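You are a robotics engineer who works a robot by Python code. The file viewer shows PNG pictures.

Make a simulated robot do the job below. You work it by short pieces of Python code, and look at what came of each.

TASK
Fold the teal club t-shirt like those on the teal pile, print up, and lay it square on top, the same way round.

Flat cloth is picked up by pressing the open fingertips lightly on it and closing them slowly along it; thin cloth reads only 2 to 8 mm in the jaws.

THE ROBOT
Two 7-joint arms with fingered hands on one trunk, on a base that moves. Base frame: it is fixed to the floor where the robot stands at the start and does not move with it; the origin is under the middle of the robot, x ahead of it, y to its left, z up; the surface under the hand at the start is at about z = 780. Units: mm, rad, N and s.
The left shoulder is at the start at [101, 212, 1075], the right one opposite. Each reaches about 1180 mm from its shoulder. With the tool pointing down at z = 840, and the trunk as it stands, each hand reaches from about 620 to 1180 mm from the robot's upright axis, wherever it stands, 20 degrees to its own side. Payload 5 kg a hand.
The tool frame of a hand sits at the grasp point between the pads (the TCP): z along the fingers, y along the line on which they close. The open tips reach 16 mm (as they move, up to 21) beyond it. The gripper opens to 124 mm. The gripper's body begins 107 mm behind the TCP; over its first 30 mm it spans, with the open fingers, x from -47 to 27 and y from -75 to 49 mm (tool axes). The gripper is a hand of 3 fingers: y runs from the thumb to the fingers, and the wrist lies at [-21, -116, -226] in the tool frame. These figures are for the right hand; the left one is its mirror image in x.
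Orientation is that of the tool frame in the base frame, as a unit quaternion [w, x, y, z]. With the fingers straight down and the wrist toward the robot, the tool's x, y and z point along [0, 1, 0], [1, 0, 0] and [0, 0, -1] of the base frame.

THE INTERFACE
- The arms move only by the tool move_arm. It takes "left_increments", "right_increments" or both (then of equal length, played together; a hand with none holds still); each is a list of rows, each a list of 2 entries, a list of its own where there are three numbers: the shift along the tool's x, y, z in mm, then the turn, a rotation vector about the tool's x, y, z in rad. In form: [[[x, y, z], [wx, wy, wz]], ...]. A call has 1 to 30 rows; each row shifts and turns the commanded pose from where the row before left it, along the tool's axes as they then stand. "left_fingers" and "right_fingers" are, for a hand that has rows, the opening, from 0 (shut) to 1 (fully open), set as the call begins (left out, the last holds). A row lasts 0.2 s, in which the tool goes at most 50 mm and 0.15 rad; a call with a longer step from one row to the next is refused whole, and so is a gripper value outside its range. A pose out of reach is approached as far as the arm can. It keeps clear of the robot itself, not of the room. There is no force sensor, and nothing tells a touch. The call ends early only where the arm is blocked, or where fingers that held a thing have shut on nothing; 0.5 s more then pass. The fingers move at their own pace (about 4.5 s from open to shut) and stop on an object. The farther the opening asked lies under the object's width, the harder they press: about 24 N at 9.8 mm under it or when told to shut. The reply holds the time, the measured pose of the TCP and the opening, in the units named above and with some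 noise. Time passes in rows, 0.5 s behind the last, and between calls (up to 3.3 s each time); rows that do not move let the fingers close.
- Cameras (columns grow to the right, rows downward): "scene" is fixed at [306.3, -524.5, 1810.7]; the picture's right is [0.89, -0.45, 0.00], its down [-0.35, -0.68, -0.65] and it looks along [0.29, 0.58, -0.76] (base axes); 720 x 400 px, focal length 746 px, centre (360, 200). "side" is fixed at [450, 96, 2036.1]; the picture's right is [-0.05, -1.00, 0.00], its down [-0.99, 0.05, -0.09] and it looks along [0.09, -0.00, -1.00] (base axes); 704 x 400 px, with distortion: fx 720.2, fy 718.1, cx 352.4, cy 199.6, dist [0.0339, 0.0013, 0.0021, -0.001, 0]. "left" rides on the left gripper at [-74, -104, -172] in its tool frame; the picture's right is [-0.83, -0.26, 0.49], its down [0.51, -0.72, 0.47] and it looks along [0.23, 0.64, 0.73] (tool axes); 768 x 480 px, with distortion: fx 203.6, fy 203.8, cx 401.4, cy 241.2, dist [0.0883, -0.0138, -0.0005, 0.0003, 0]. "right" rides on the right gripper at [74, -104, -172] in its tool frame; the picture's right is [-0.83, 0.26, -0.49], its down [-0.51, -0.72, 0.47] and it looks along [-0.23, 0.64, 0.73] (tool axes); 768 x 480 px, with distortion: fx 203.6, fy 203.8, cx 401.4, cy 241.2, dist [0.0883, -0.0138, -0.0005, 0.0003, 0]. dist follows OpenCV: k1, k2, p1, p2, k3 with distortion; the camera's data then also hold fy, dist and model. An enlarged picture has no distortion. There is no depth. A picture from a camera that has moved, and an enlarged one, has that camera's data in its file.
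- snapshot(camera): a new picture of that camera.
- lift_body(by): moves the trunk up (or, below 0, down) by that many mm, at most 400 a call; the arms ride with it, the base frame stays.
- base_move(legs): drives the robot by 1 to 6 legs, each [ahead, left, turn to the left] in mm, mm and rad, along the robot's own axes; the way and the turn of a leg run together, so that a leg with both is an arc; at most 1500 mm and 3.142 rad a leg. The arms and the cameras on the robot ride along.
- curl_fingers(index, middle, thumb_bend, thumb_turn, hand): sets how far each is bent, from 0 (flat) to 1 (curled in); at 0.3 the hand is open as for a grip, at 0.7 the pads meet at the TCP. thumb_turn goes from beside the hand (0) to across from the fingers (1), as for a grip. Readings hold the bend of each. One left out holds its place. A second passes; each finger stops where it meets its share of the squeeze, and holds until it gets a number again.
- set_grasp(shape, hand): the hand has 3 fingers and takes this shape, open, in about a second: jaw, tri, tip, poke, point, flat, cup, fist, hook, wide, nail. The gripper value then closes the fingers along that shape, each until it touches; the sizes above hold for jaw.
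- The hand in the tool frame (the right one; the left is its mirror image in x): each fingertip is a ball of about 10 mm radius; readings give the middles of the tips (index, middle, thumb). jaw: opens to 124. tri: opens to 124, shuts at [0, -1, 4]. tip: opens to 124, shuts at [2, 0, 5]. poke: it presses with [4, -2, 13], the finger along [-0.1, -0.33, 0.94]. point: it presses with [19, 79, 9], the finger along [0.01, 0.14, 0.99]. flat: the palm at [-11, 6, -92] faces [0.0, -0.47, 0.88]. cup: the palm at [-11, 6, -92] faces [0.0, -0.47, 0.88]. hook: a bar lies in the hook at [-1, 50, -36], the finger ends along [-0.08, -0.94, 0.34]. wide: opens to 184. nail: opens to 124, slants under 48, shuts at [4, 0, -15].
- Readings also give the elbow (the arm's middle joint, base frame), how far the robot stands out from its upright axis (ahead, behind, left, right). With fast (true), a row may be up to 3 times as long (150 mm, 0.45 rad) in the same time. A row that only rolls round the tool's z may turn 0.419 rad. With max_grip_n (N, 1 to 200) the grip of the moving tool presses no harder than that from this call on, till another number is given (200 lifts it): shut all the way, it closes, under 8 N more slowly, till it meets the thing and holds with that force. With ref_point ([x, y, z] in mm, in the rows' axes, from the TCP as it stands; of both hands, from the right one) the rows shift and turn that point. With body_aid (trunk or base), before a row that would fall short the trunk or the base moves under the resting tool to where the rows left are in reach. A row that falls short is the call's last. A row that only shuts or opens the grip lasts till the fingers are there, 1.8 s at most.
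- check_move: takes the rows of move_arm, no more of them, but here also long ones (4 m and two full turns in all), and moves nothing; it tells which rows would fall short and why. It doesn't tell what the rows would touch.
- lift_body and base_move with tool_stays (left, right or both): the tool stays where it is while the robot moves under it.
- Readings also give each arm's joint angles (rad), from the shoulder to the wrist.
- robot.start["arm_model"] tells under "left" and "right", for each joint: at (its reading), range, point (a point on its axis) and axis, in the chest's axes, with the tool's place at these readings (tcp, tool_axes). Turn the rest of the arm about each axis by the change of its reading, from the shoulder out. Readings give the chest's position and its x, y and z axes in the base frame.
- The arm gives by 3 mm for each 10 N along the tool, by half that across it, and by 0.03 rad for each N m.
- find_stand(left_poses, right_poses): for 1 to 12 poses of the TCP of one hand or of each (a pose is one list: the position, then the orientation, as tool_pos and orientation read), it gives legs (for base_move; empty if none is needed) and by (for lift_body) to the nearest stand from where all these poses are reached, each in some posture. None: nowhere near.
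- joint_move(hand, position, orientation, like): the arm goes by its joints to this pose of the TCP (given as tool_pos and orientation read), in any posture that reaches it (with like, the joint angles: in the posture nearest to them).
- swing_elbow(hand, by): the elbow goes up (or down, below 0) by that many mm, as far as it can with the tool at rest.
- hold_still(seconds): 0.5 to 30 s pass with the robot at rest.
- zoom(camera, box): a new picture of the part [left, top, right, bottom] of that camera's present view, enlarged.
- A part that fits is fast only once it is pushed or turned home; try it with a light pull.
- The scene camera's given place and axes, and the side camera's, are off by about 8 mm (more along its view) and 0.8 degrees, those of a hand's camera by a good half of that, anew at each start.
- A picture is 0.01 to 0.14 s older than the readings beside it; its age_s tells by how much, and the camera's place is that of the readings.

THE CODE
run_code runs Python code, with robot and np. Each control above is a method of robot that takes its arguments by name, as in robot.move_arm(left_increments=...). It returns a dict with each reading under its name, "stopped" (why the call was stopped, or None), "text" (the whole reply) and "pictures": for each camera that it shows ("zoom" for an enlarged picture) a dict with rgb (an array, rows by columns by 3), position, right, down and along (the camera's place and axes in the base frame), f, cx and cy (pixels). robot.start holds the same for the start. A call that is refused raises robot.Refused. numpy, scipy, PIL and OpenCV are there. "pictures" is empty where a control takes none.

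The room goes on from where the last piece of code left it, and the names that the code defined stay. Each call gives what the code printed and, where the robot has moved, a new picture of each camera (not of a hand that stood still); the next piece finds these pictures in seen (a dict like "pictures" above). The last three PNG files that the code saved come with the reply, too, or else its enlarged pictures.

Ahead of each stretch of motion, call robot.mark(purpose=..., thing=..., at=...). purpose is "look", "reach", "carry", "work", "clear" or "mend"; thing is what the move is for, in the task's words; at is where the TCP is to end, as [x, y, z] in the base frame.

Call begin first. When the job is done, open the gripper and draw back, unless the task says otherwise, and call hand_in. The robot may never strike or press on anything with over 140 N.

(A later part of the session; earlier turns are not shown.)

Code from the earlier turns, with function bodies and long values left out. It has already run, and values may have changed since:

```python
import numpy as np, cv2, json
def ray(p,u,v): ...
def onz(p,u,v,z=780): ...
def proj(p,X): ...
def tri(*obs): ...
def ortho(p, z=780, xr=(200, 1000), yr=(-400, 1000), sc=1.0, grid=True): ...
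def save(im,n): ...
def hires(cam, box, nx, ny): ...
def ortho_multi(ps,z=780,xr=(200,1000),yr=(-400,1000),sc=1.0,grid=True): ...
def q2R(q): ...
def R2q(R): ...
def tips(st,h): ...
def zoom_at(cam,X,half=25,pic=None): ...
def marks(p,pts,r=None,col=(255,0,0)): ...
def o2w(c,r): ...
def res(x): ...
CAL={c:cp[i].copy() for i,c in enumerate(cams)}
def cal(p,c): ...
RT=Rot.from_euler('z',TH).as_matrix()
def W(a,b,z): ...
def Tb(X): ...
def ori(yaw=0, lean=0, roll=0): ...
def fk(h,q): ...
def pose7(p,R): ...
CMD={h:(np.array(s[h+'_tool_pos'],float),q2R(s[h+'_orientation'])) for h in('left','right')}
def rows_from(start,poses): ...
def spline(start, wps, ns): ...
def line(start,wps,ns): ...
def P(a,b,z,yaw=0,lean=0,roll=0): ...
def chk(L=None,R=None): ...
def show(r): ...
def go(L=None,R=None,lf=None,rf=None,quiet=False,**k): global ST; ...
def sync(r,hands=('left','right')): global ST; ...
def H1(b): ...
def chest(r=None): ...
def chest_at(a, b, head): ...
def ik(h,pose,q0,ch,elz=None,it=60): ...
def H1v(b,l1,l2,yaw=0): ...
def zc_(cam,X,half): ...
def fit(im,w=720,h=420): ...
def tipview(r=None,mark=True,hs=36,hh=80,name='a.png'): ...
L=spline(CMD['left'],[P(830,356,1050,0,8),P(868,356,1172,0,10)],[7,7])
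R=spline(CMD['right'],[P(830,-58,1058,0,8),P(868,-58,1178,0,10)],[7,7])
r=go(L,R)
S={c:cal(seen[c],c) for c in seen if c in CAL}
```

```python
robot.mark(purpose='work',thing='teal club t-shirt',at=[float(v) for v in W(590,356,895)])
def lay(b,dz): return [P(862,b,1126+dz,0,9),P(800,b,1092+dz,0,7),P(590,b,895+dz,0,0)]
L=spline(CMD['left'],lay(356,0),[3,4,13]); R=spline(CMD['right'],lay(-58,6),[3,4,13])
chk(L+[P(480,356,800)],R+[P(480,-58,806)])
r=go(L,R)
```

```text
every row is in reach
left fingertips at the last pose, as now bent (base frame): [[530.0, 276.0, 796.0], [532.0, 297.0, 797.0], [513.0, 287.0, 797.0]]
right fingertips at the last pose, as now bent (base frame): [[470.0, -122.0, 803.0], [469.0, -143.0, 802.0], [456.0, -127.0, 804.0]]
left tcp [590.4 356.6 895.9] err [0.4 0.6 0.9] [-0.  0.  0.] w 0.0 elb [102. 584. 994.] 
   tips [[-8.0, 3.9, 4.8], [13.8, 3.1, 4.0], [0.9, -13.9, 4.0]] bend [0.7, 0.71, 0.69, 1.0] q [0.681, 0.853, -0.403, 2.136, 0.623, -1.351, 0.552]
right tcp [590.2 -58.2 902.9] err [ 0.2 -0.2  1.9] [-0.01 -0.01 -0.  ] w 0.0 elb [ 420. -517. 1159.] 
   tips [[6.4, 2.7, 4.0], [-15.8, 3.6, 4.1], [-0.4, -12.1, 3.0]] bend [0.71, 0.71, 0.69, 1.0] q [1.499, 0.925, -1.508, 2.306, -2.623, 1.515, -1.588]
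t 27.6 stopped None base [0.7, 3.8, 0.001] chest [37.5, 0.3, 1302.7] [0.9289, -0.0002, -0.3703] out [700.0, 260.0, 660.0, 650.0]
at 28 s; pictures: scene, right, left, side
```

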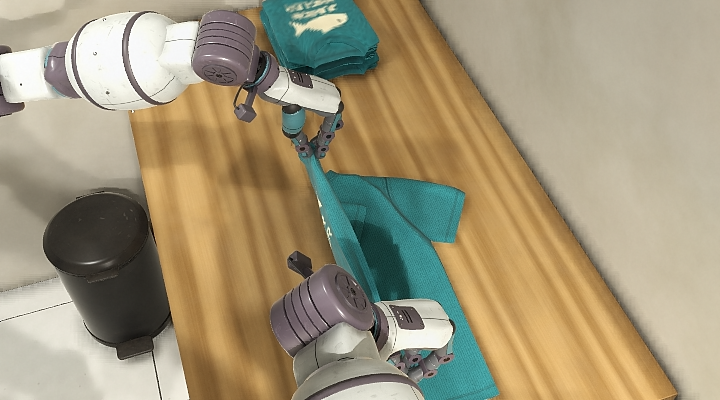

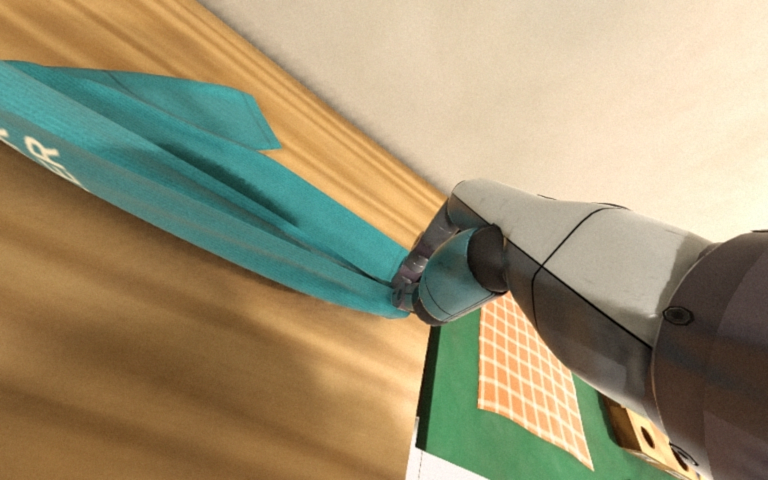

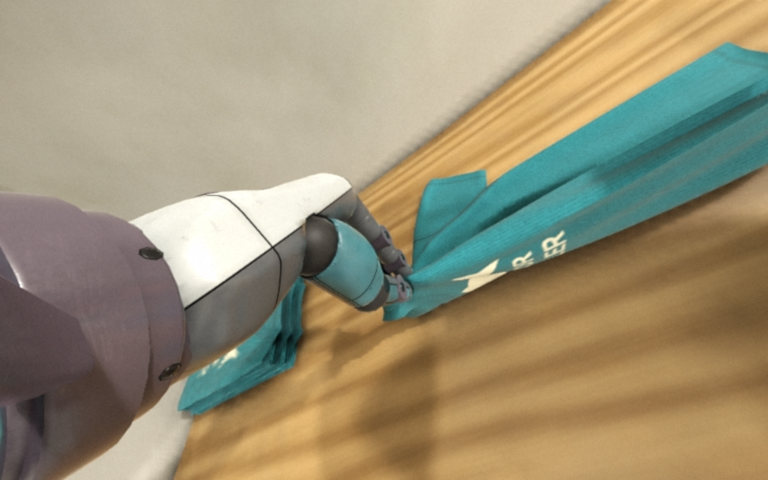

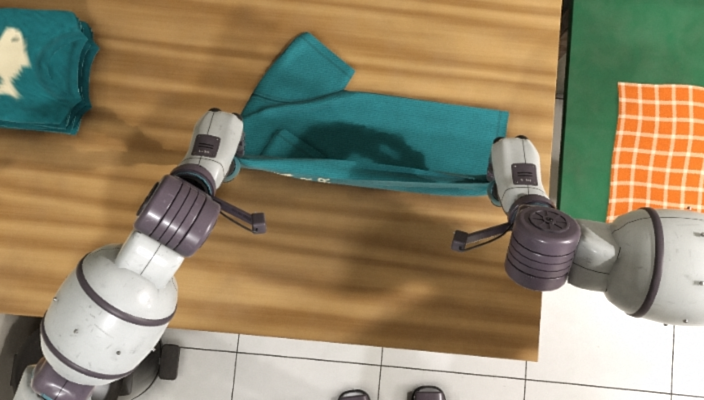

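```python
def ortho_T(ps,z=782,ar=(300,1000),br=(-200,600),sc=1.5,grid=True):
    qs=[]
    for p in ps:
        q=dict(p)
        for a in('position','right','down','along'): q[a]=RT.T@p[a]
        qs.append(q)
    return ortho_multi(qs,z=z,xr=ar,yr=br,sc=sc,grid=grid)
def snap(c): return cal(robot.snapshot(camera=c)['pictures'][c],c)
def top(cam='side',ar=(350,950),br=(-200,520),z=782,sc=1.6,name='top.png',n=2):
    p=snap(cam); h,w=p['rgb'].shape[:2]
    uv=proj(p,[W(a,b,z) for a in ar for b in br]); l,t=np.maximum(uv.min(0),0); r_,b_=np.minimum(uv.max(0),[w,h])
    ps=[p]+[cal(q,cam) for q in hires(cam,[l,t,r_,b_],n,n)]
    im=ortho_T(ps,z,ar,br,sc); save(im,name); return ps
top(); top('scene',name='top2.png')
save(robot.zoom(camera='scene',box=[290,130,520,300])['pictures']['zoom']['rgb'],'a.png')
```

```text
at 28 s; pictures: top.png, top2.png, a.png
```

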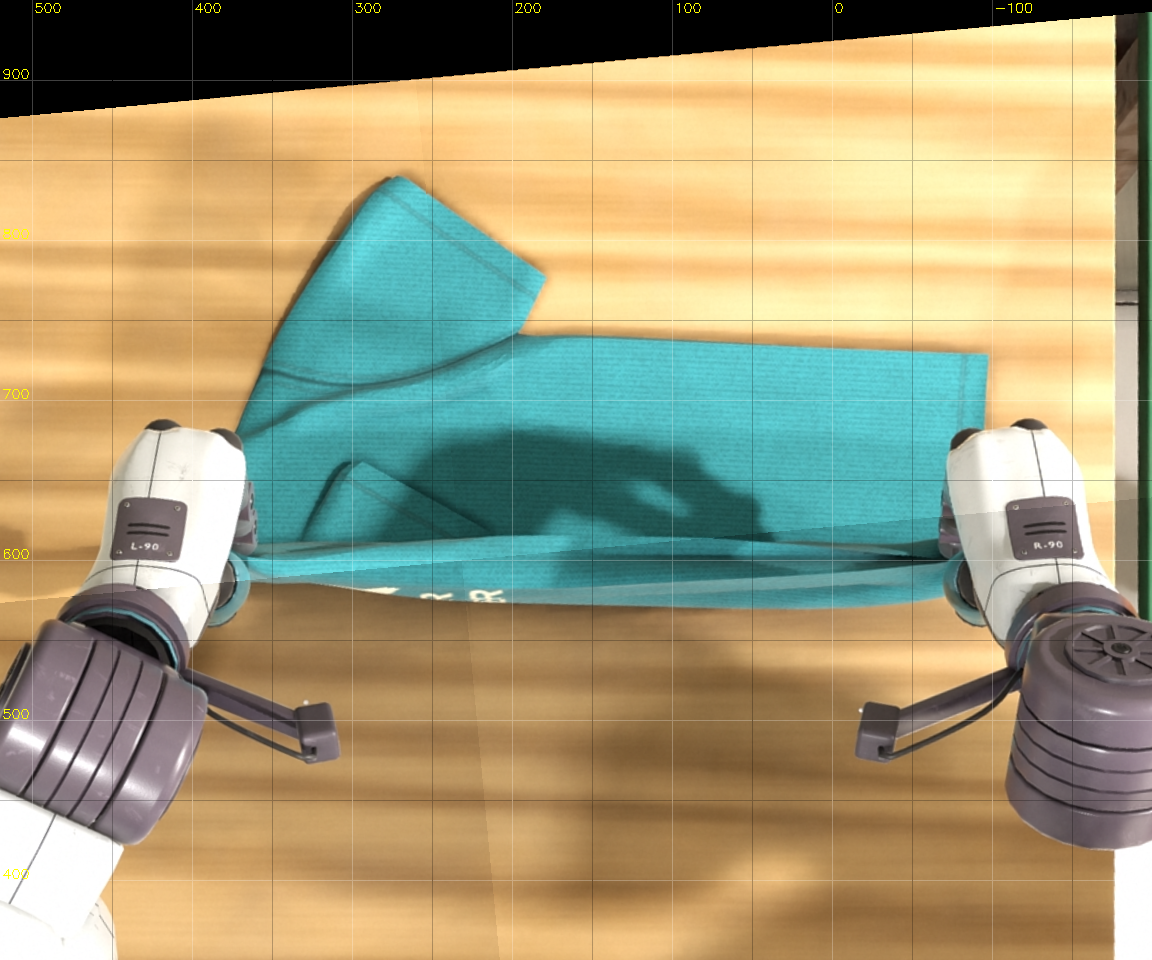

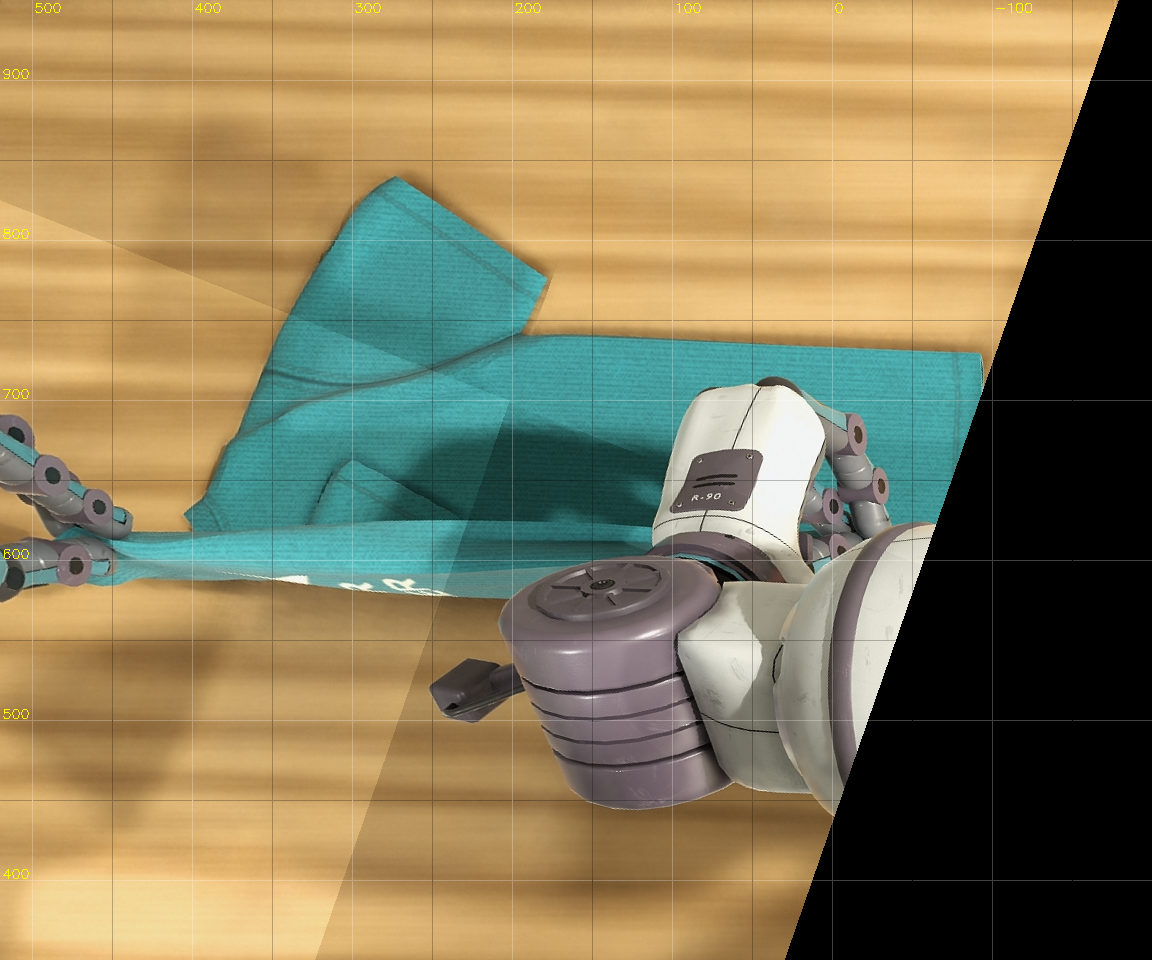

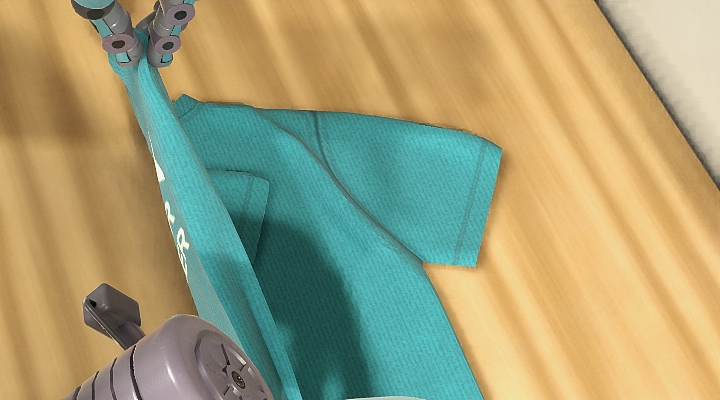

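```python
robot.mark(purpose='work',thing='teal club t-shirt',at=[float(v) for v in W(492,356,799)])
L=spline(CMD['left'],[P(520,356,830),P(494,356,799)],[5,4]); R=spline(CMD['right'],[P(520,-58,836),P(490,-58,806)],[5,4])
chk(L+[P(460,356,800),P(425,356,815),P(440,356,880)],R+[P(455,-58,807),P(420,-58,822),P(440,-58,880)])
r=go(L,R); seen=r['pictures']
top(); tv=tipview(mark=False,hs=50,hh=100)
```

```text
right hand would fall short: row 11, 12 (row 11: joint 4, 5 at its end (1 is at the shoulder); short by 6.0 mm and 0.0 rad; the last pose is in reach with the trunk moved by 50.0 mm; with body_aid the robot looks for a place from which the rows are in reach)
left fingertips at the last pose, as now bent (base frame): [[490.0, 281.0, 876.0], [492.0, 303.0, 877.0], [473.0, 293.0, 877.0]]
right fingertips at the last pose, as now bent (base frame): [[431.0, -116.0, 877.0], [430.0, -137.0, 877.0], [416.0, -121.0, 878.0]]
left tcp [495.  356.5 799.8] err [1.  0.5 0.8] [-0.  0. -0.] w 0.0 elb [ -7. 594. 999.] 
   tips [[-8.0, 3.9, 4.8], [13.8, 3.1, 4.0], [0.9, -13.9, 4.0]] bend [0.7, 0.71, 0.69, 1.0] q [0.339, 0.935, -0.349, 2.227, 0.471, -1.141, 0.632]
right tcp [491.3 -59.3 807.4] err [ 1.3 -1.3  1.4] [-0. -0. -0.] w 0.0 elb [ 445. -495. 1170.] 
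   tips [[6.4, 2.7, 4.0], [-15.8, 3.6, 4.1], [-0.4, -12.1, 3.0]] bend [0.71, 0.71, 0.69, 1.0] q [1.618, 0.86, -1.988, 2.384, -2.857, 1.501, -1.229]
t 30.7 stopped None base [0.7, 3.8, 0.001] chest [37.9, -0.1, 1301.7] [0.9281, 0.0, -0.3724] out [600.0, 260.0, 690.0, 640.0]
at 31 s; pictures: scene, right, left, side, top.png, a.png
```

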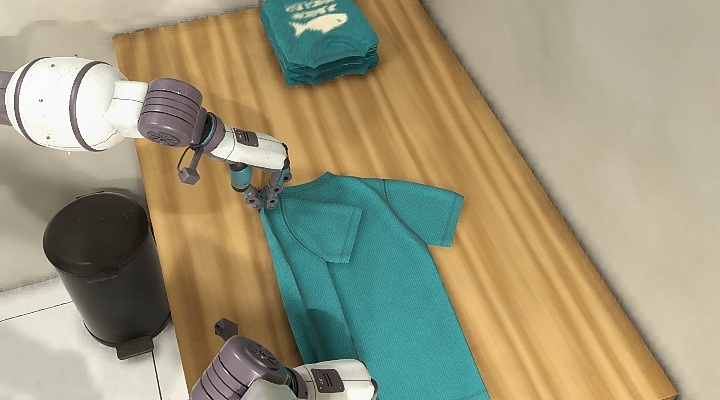

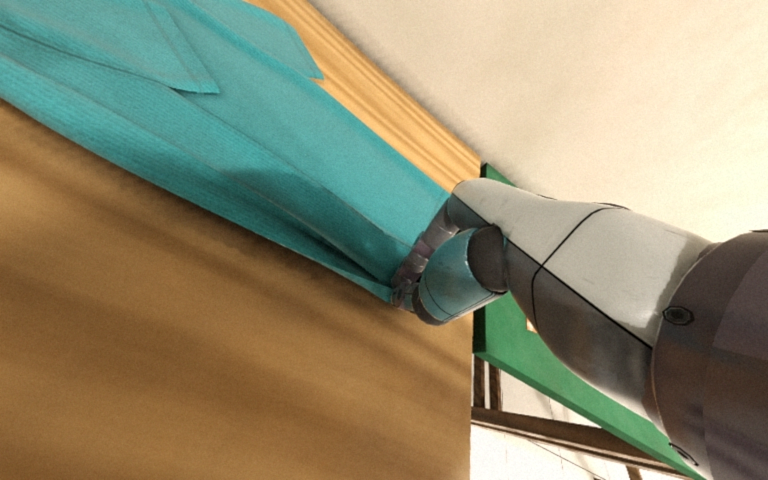

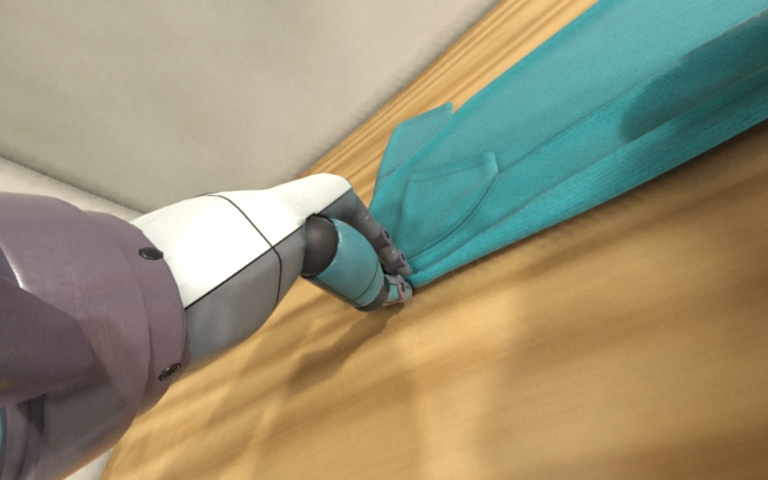

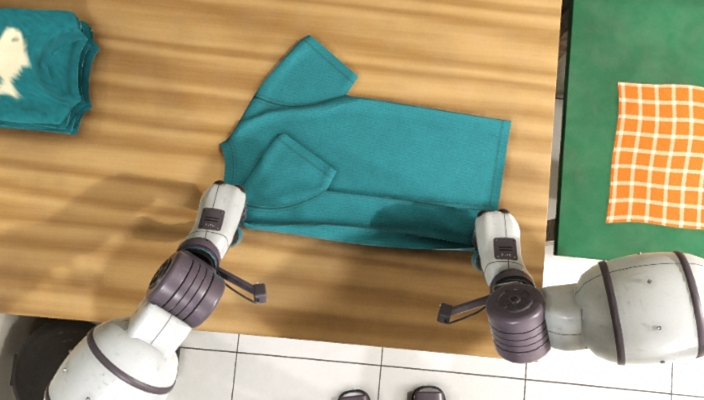

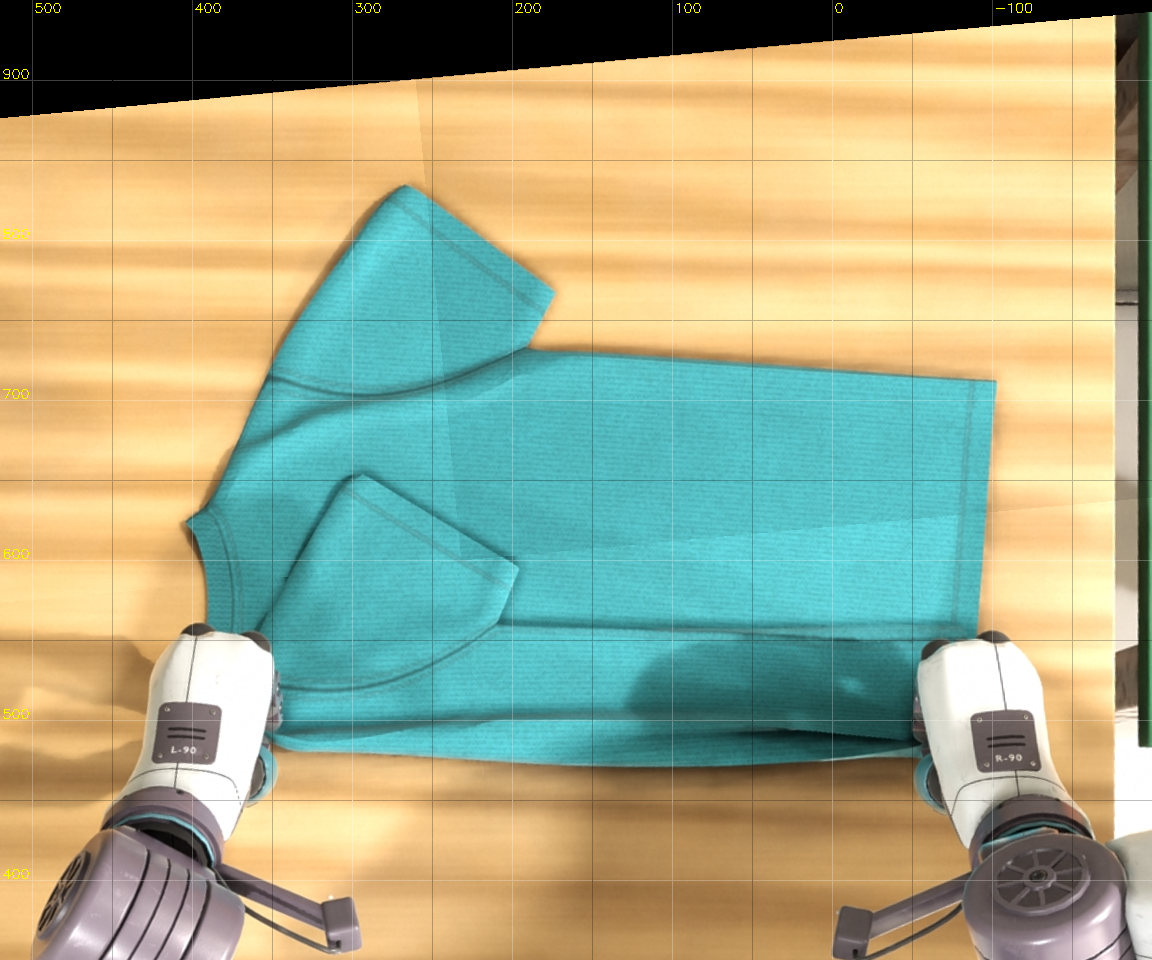

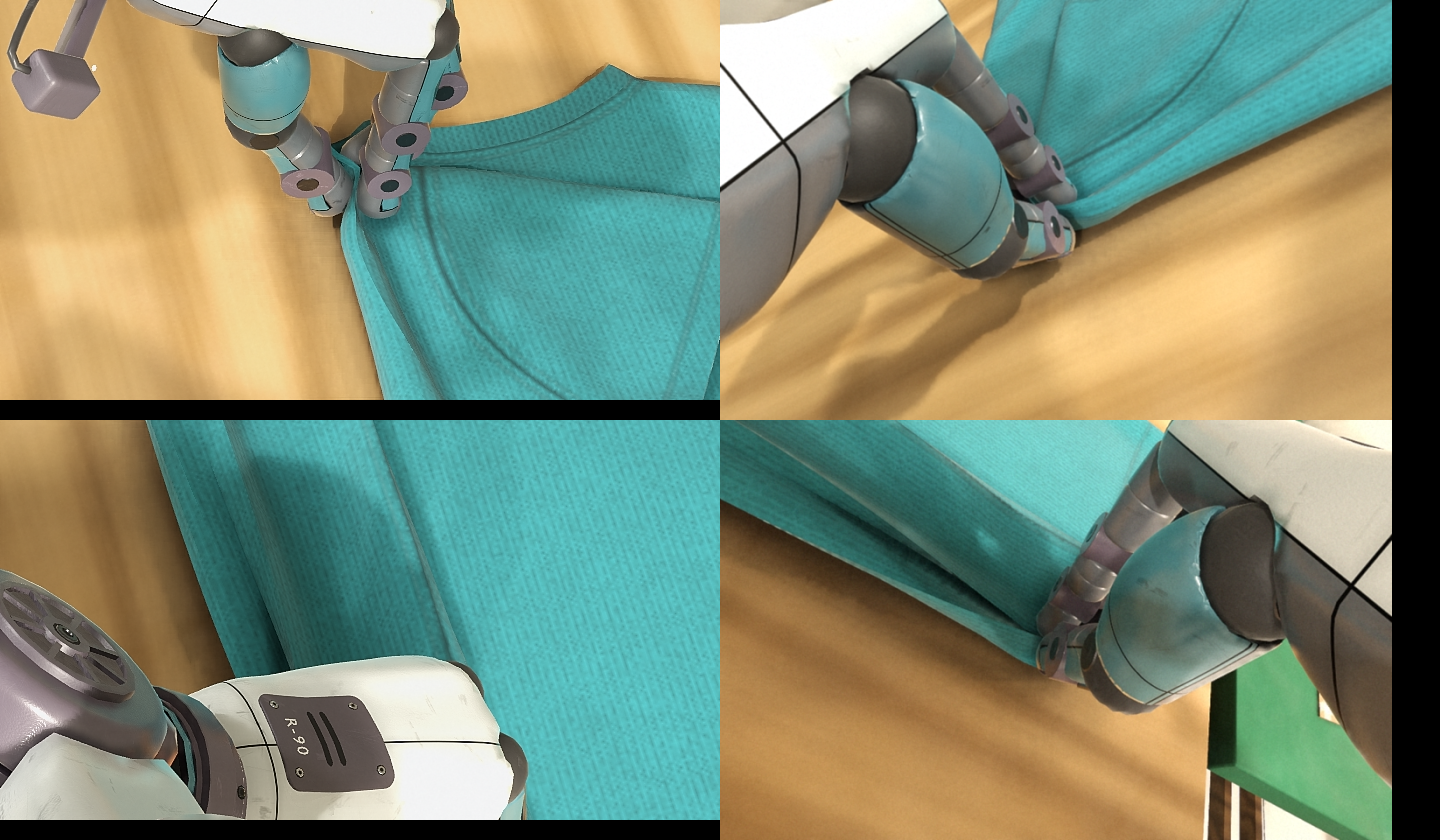

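```python
robot.mark(purpose='clear',thing='teal club t-shirt',at=[float(v) for v in W(456,356,801)])
L=line(CMD['left'],[P(456,356,801,0,-5)],[9]); R=line(CMD['right'],[P(450,-58,807,0,-8)],[9])
chk(L,R)
r=go(L,R,lf=0.4,rf=0.4); seen=r['pictures']
top(); tv=tipview(mark=False,hs=50,hh=100)
```

```text
every row is in reach
left fingertips at the last pose, as now bent (base frame): [[506.0, 279.0, 796.0], [508.0, 301.0, 798.0], [489.0, 291.0, 799.0]]
right fingertips at the last pose, as now bent (base frame): [[440.0, -117.0, 804.0], [439.0, -138.0, 804.0], [426.0, -122.0, 807.0]]
left tcp [457.5 356.9 801.7] err [1.5 0.9 0.7] [-0.  0. -0.] w 50.6 elb [ -16.  610. 1020.] 
   tips [[-8.4, 34.2, 4.5], [15.8, 34.4, 4.8], [0.3, -35.9, 3.2]] bend [0.54, 0.54, 0.53, 1.0] q [0.312, 0.993, -0.344, 2.276, 0.538, -1.204, 0.661]
right tcp [451.8 -59.3 807.9] err [ 1.8 -1.3  0.9] [-0.   -0.01  0.  ] w 49.0 elb [ 442. -498. 1171.] 
   tips [[8.0, 34.3, 5.0], [-16.2, 34.8, 4.8], [0.2, -36.1, 4.2]] bend [0.54, 0.54, 0.55, 1.0] q [1.618, 0.871, -1.962, 2.421, -2.71, 1.489, -1.246]
t 33.7 stopped None base [0.7, 3.8, 0.001] chest [38.3, 0.0, 1301.0] [0.9275, 0.0, -0.3737] out [590.0, 260.0, 700.0, 640.0]
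at 34 s; pictures: scene, right, left, side, top.png, a.png
```

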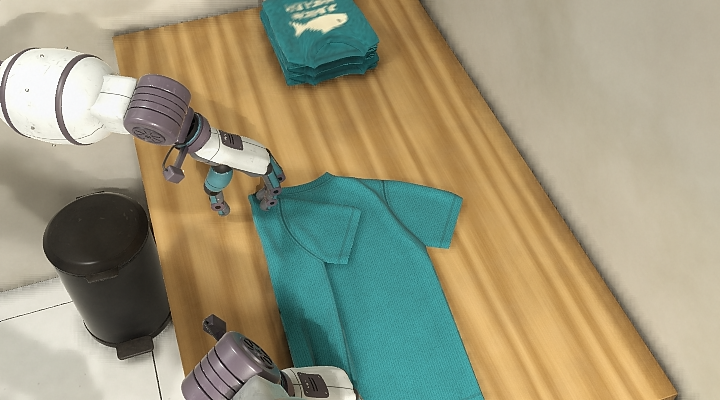

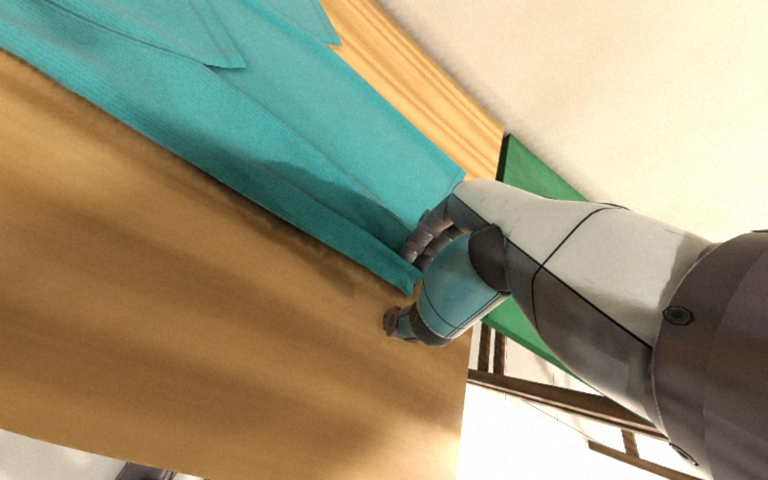

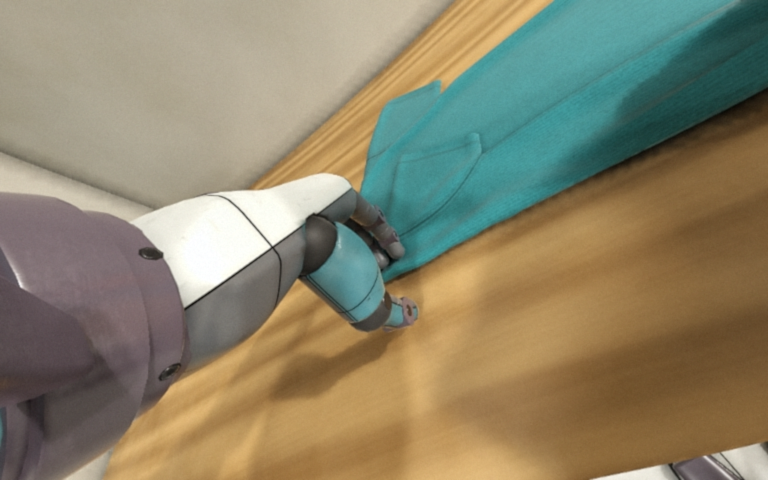

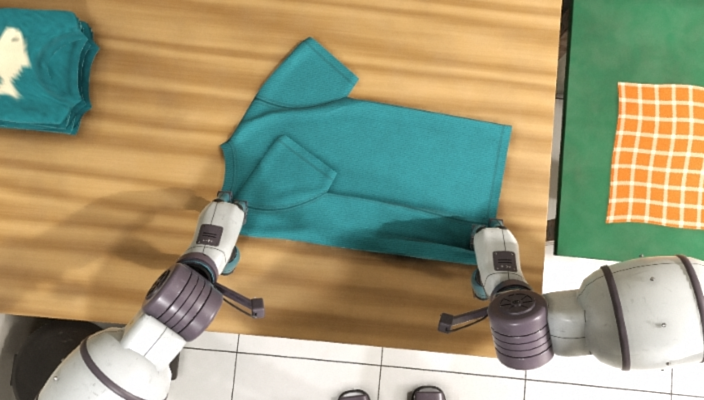

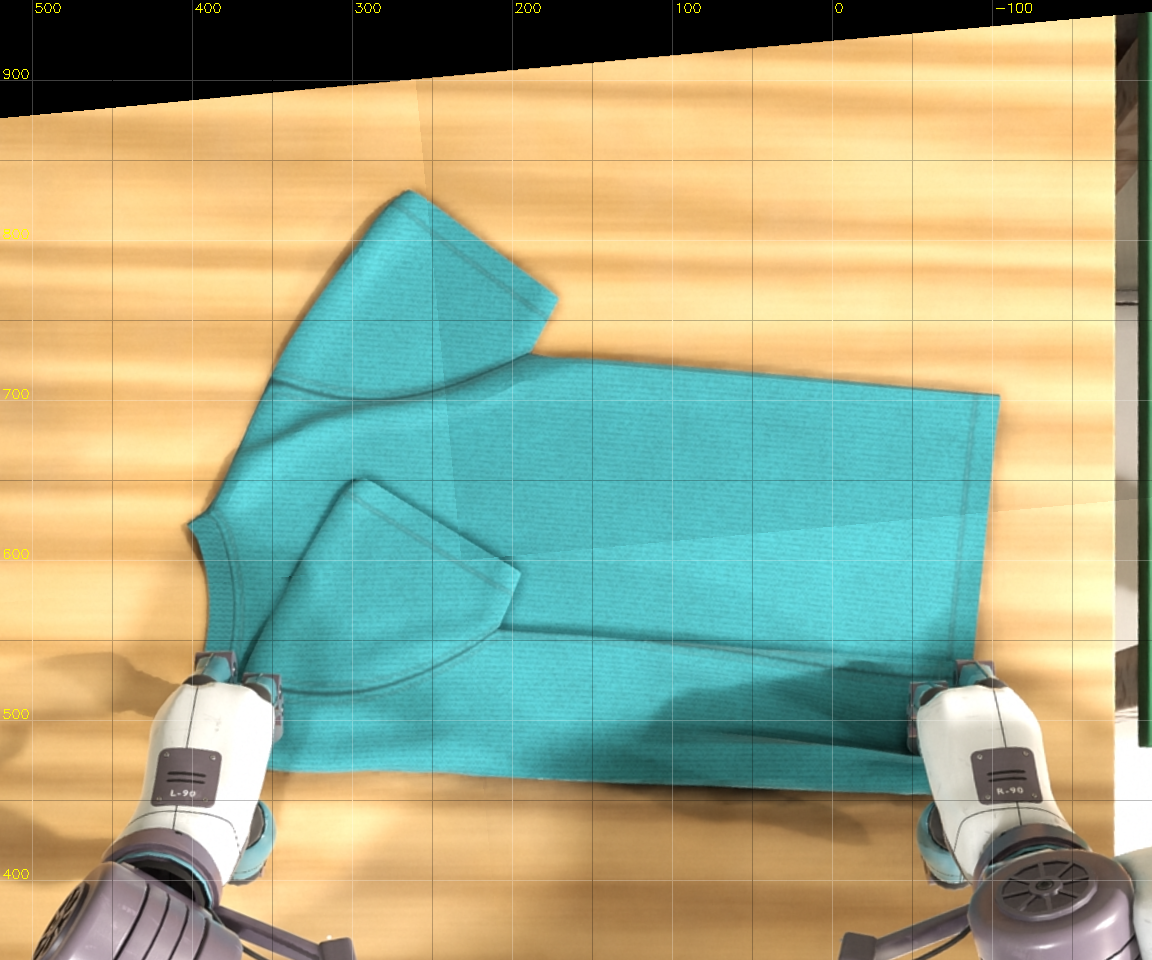

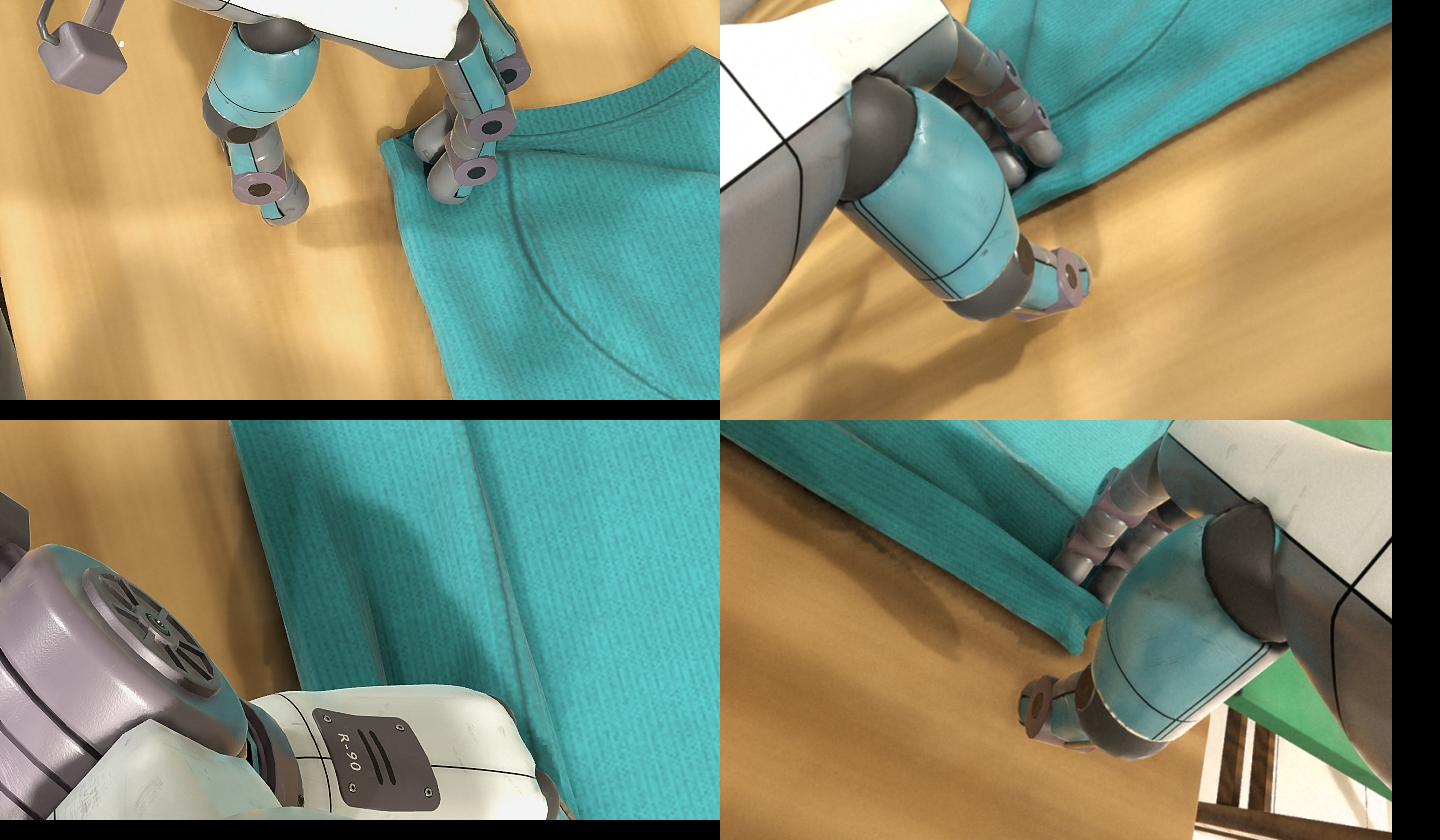

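```python
def Pf(a,b,z,yaw,lean,off,roll=0):
    # pose that puts the tool point 'off' at table point (a,b,z)
    R=ori(yaw,lean,roll); return (W(a,b,z)-R@np.array(off,float),R)
robot.mark(purpose='work',thing='teal club t-shirt',at=[float(v) for v in W(430,-58,870)])
f=[0,34.5,5]
R=spline(CMD['right'],[Pf(465,-58,802,0,-13,f),Pf(442,-58,804,0,-19,f),Pf(440,-58,825,0,-19,f),Pf(480,-70,890,0,-14,f)],[3,3,2,4])
L=spline(CMD['left'],[P(452,358,815,0,-5),P(460,375,850,0,-5),P(490,400,900,0,-3)],[3,4,5])
chk(L,R)
r=go(L,R); seen=r['pictures']
top();
```

```text
every row is in reach
left fingertips at the last pose, as now bent (base frame): [[576.0, 313.0, 894.0], [580.0, 337.0, 894.0], [508.0, 331.0, 900.0]]
right fingertips at the last pose, as now bent (base frame): [[467.0, -131.0, 892.0], [464.0, -155.0, 891.0], [398.0, -129.0, 909.0]]
left tcp [491.4 400.6 900.6] err [1.4 0.6 0.6] [0. 0. 0.] w 50.6 elb [   8.  643. 1071.] 
   tips [[-8.4, 34.2, 4.5], [15.8, 34.4, 4.8], [0.3, -35.9, 3.2]] bend [0.54, 0.54, 0.53, 1.0] q [0.421, 1.101, -0.229, 2.292, 0.761, -1.258, 0.623]
right tcp [450.  -70.3 903.9] err [ 2.3 -0.3  0.7] [ 0.   -0.01  0.  ] w 48.2 elb [ 438. -523. 1235.] 
   tips [[9.0, 34.1, 5.1], [-16.2, 34.8, 4.8], [0.2, -36.1, 4.2]] bend [0.54, 0.54, 0.55, 1.0] q [1.796, 0.948, -1.854, 2.512, -2.356, 1.496, -1.346]
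t 36.8 stopped None base [0.7, 3.8, 0.001] chest [38.5, 0.2, 1301.0] [0.9275, -0.0001, -0.3738] out [630.0, 260.0, 730.0, 660.0]
at 37 s; pictures: scene, right, left, side, top.png
```

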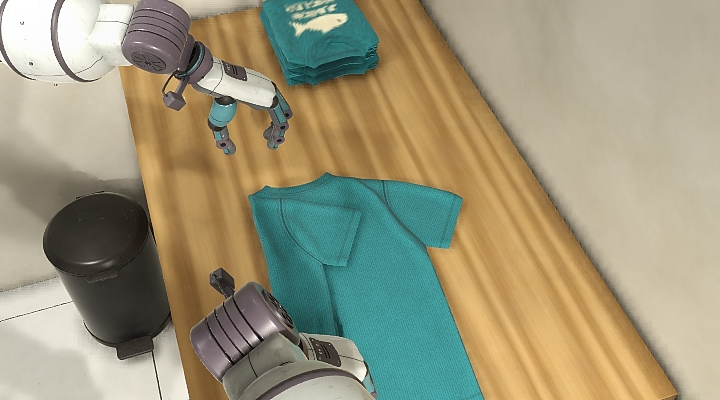

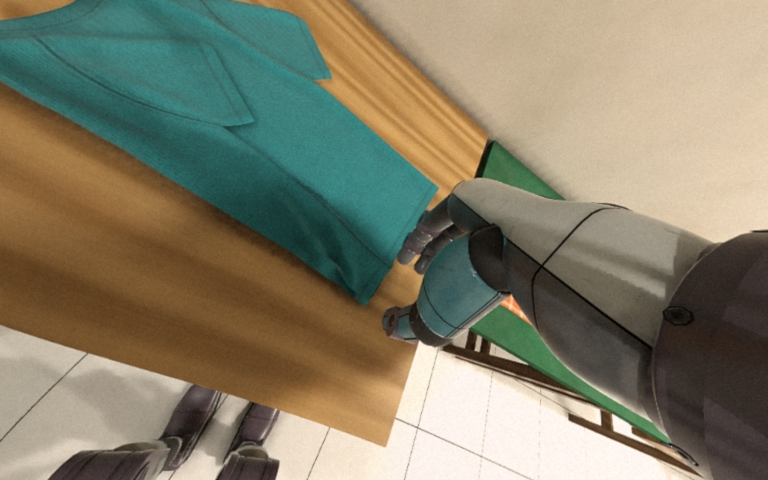

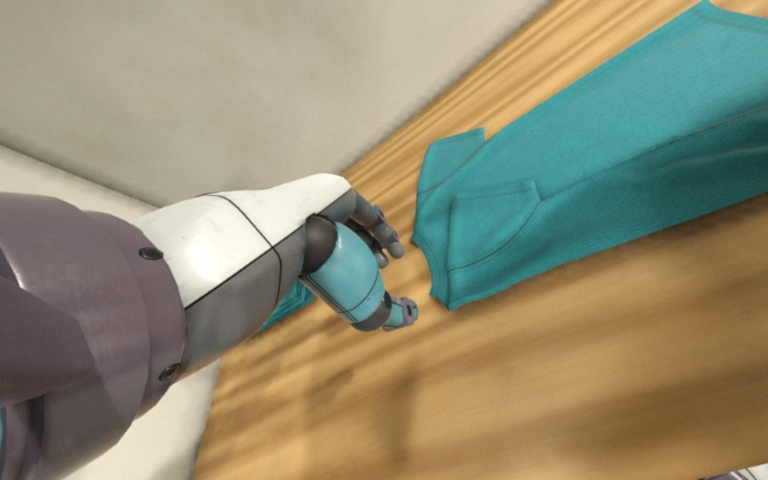

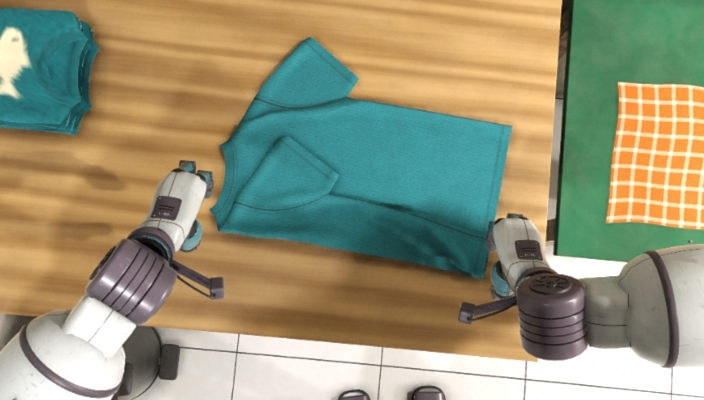

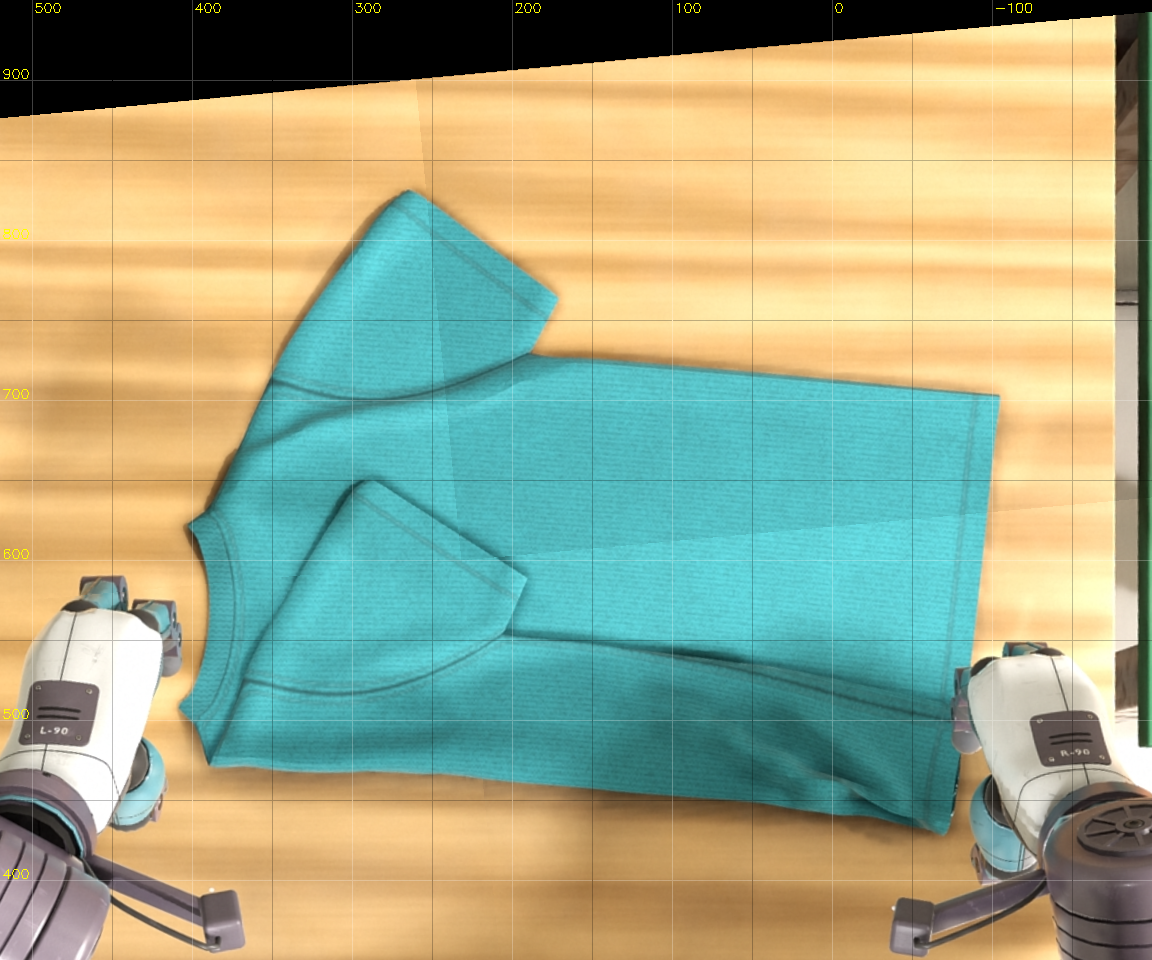

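```python
a=robot.zoom(camera='right',box=[240,170,440,320]); b=robot.zoom(camera='side',box=[370,180,520,290]); c=robot.zoom(camera='scene',box=[230,150,480,300])
```

```text
at 37 s; pictures: 164_zoom.png, 165_zoom.png, 166_zoom.png
```

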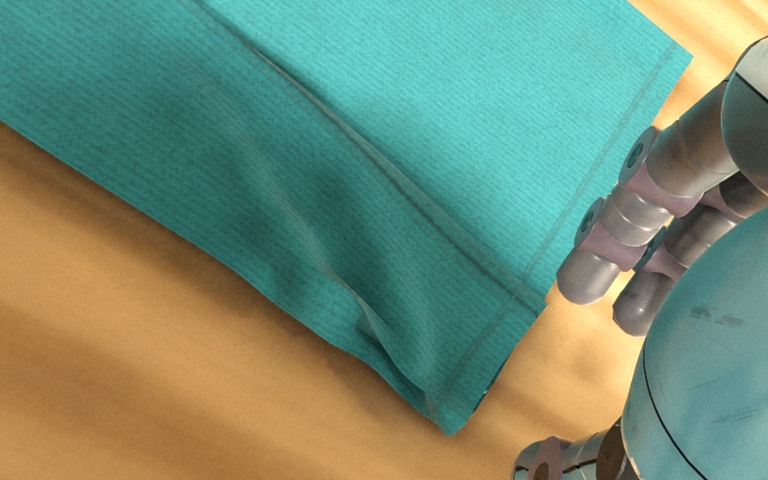

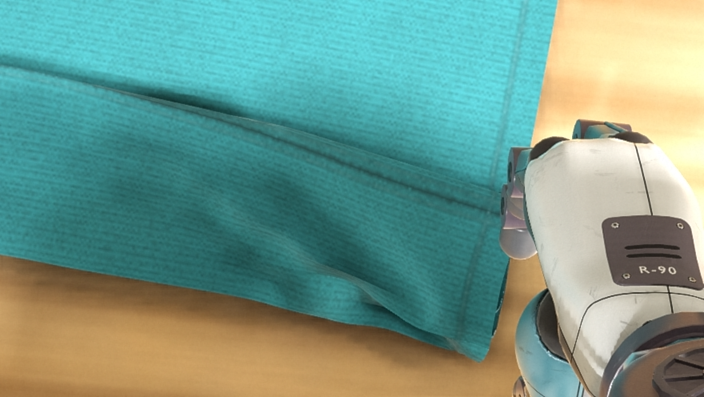

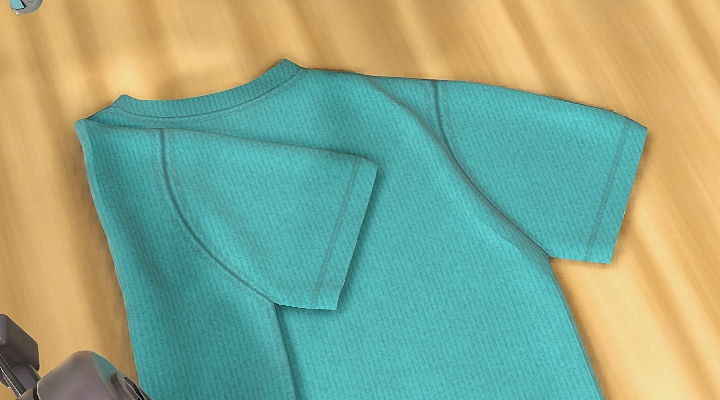

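```python
ang=np.radians(5.0); O=np.array([522.,-90]); uh=np.array([np.cos(ang),-np.sin(ang)]); vh=np.array([np.sin(ang),np.cos(ang)])
def U(u,v,z,yaw=0,lean=0,roll=0):
    ab=O+u*uh+v*vh; return P(ab[0],ab[1],z,yaw-np.degrees(ang),lean,roll)
robot.mark(purpose='reach',thing='teal club t-shirt',at=[float(v) for v in U(239,370,789)[0]])
L=spline(CMD['left'],[U(190,385,865,0,1),U(239,370,806,0,1),U(239,370,789,0,1)],[7,4,4])
R=spline(CMD['right'],[U(120,27,865,0,-2),U(158,27,814,0,1),U(158,27,797,0,1)],[7,4,4])
chk(L,R)
r=go(L,R,lf=0.28,rf=0.24); seen=r['pictures']
tv=tipview(mark=False,hs=40,hh=70)
```

```text
every row is in reach
left fingertips at the last pose, as now bent (base frame): [[853.0, 125.0, 786.0], [860.0, 149.0, 786.0], [787.0, 149.0, 787.0]]
right fingertips at the last pose, as now bent (base frame): [[700.0, -173.0, 794.0], [696.0, -198.0, 794.0], [630.0, -166.0, 794.0]]
Traceback (most recent call last):
  File "code32", line 9, in <module>
    r=go(L,R,lf=0.28,rf=0.24); seen=r['pictures']
  File "code14", line 39, in go
    r=robot.move_arm(**k)
Refused: row 1 steps farther than a row can; nothing moved
at 37 s; pictures: scene, side
```

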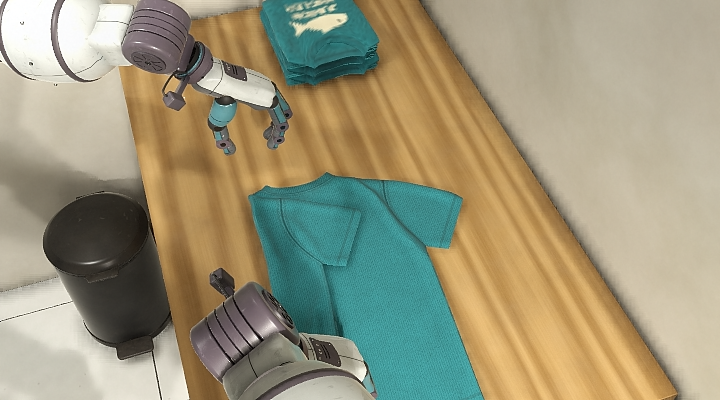

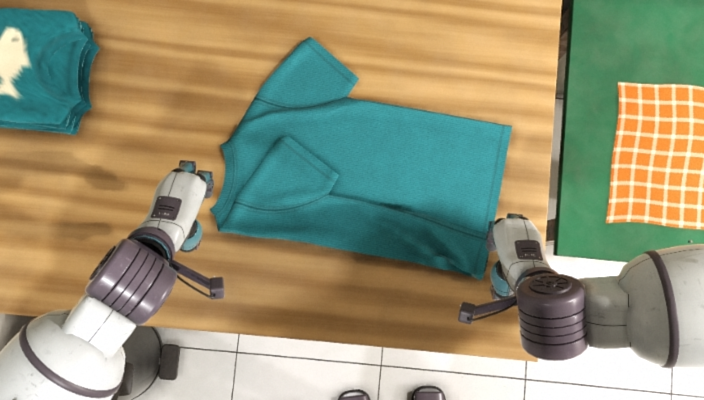

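```python
L=spline(CMD['left'],[U(190,385,865,0,1),U(239,370,806,0,1),U(239,370,789,0,1)],[9,4,4])
R=spline(CMD['right'],[U(120,27,865,0,-2),U(158,27,814,0,1),U(158,27,797,0,1)],[9,4,4])
r=go(L,R,lf=0.28,rf=0.24); seen=r['pictures']
tv=tipview(mark=False,hs=40,hh=70)
```

```text
left tcp [793.6 256.2 792.7] err [ 1.2 -1.6  3.7] [ 0. -0.  0.] w 34.6 elb [269. 448. 951.] 
   tips [[-7.9, 27.4, 4.2], [15.9, 26.8, 5.3], [0.6, -28.1, 3.2]] bend [0.59, 0.59, 0.59, 1.0] q [0.99, 0.461, -0.651, 1.534, 0.49, -1.155, 0.36]
right tcp [682.2 -77.6 800. ] err [ 0.5 -0.7  3. ] [ 0. -0.  0.] w 29.0 elb [ 461. -484. 1193.] 
   tips [[9.4, 23.7, 4.8], [-15.4, 25.3, 4.9], [-1.1, -25.3, 3.7]] bend [0.61, 0.6, 0.61, 1.0] q [1.684, 0.84, -1.869, 1.997, -2.665, 1.237, -1.405]
t 40.7 stopped None base [0.7, 3.8, 0.001] chest [37.0, -0.2, 1302.3] [0.9286, 0.0, -0.3711] out [900.0, 260.0, 500.0, 630.0]
at 41 s; pictures: scene, right, left, side, a.png
```

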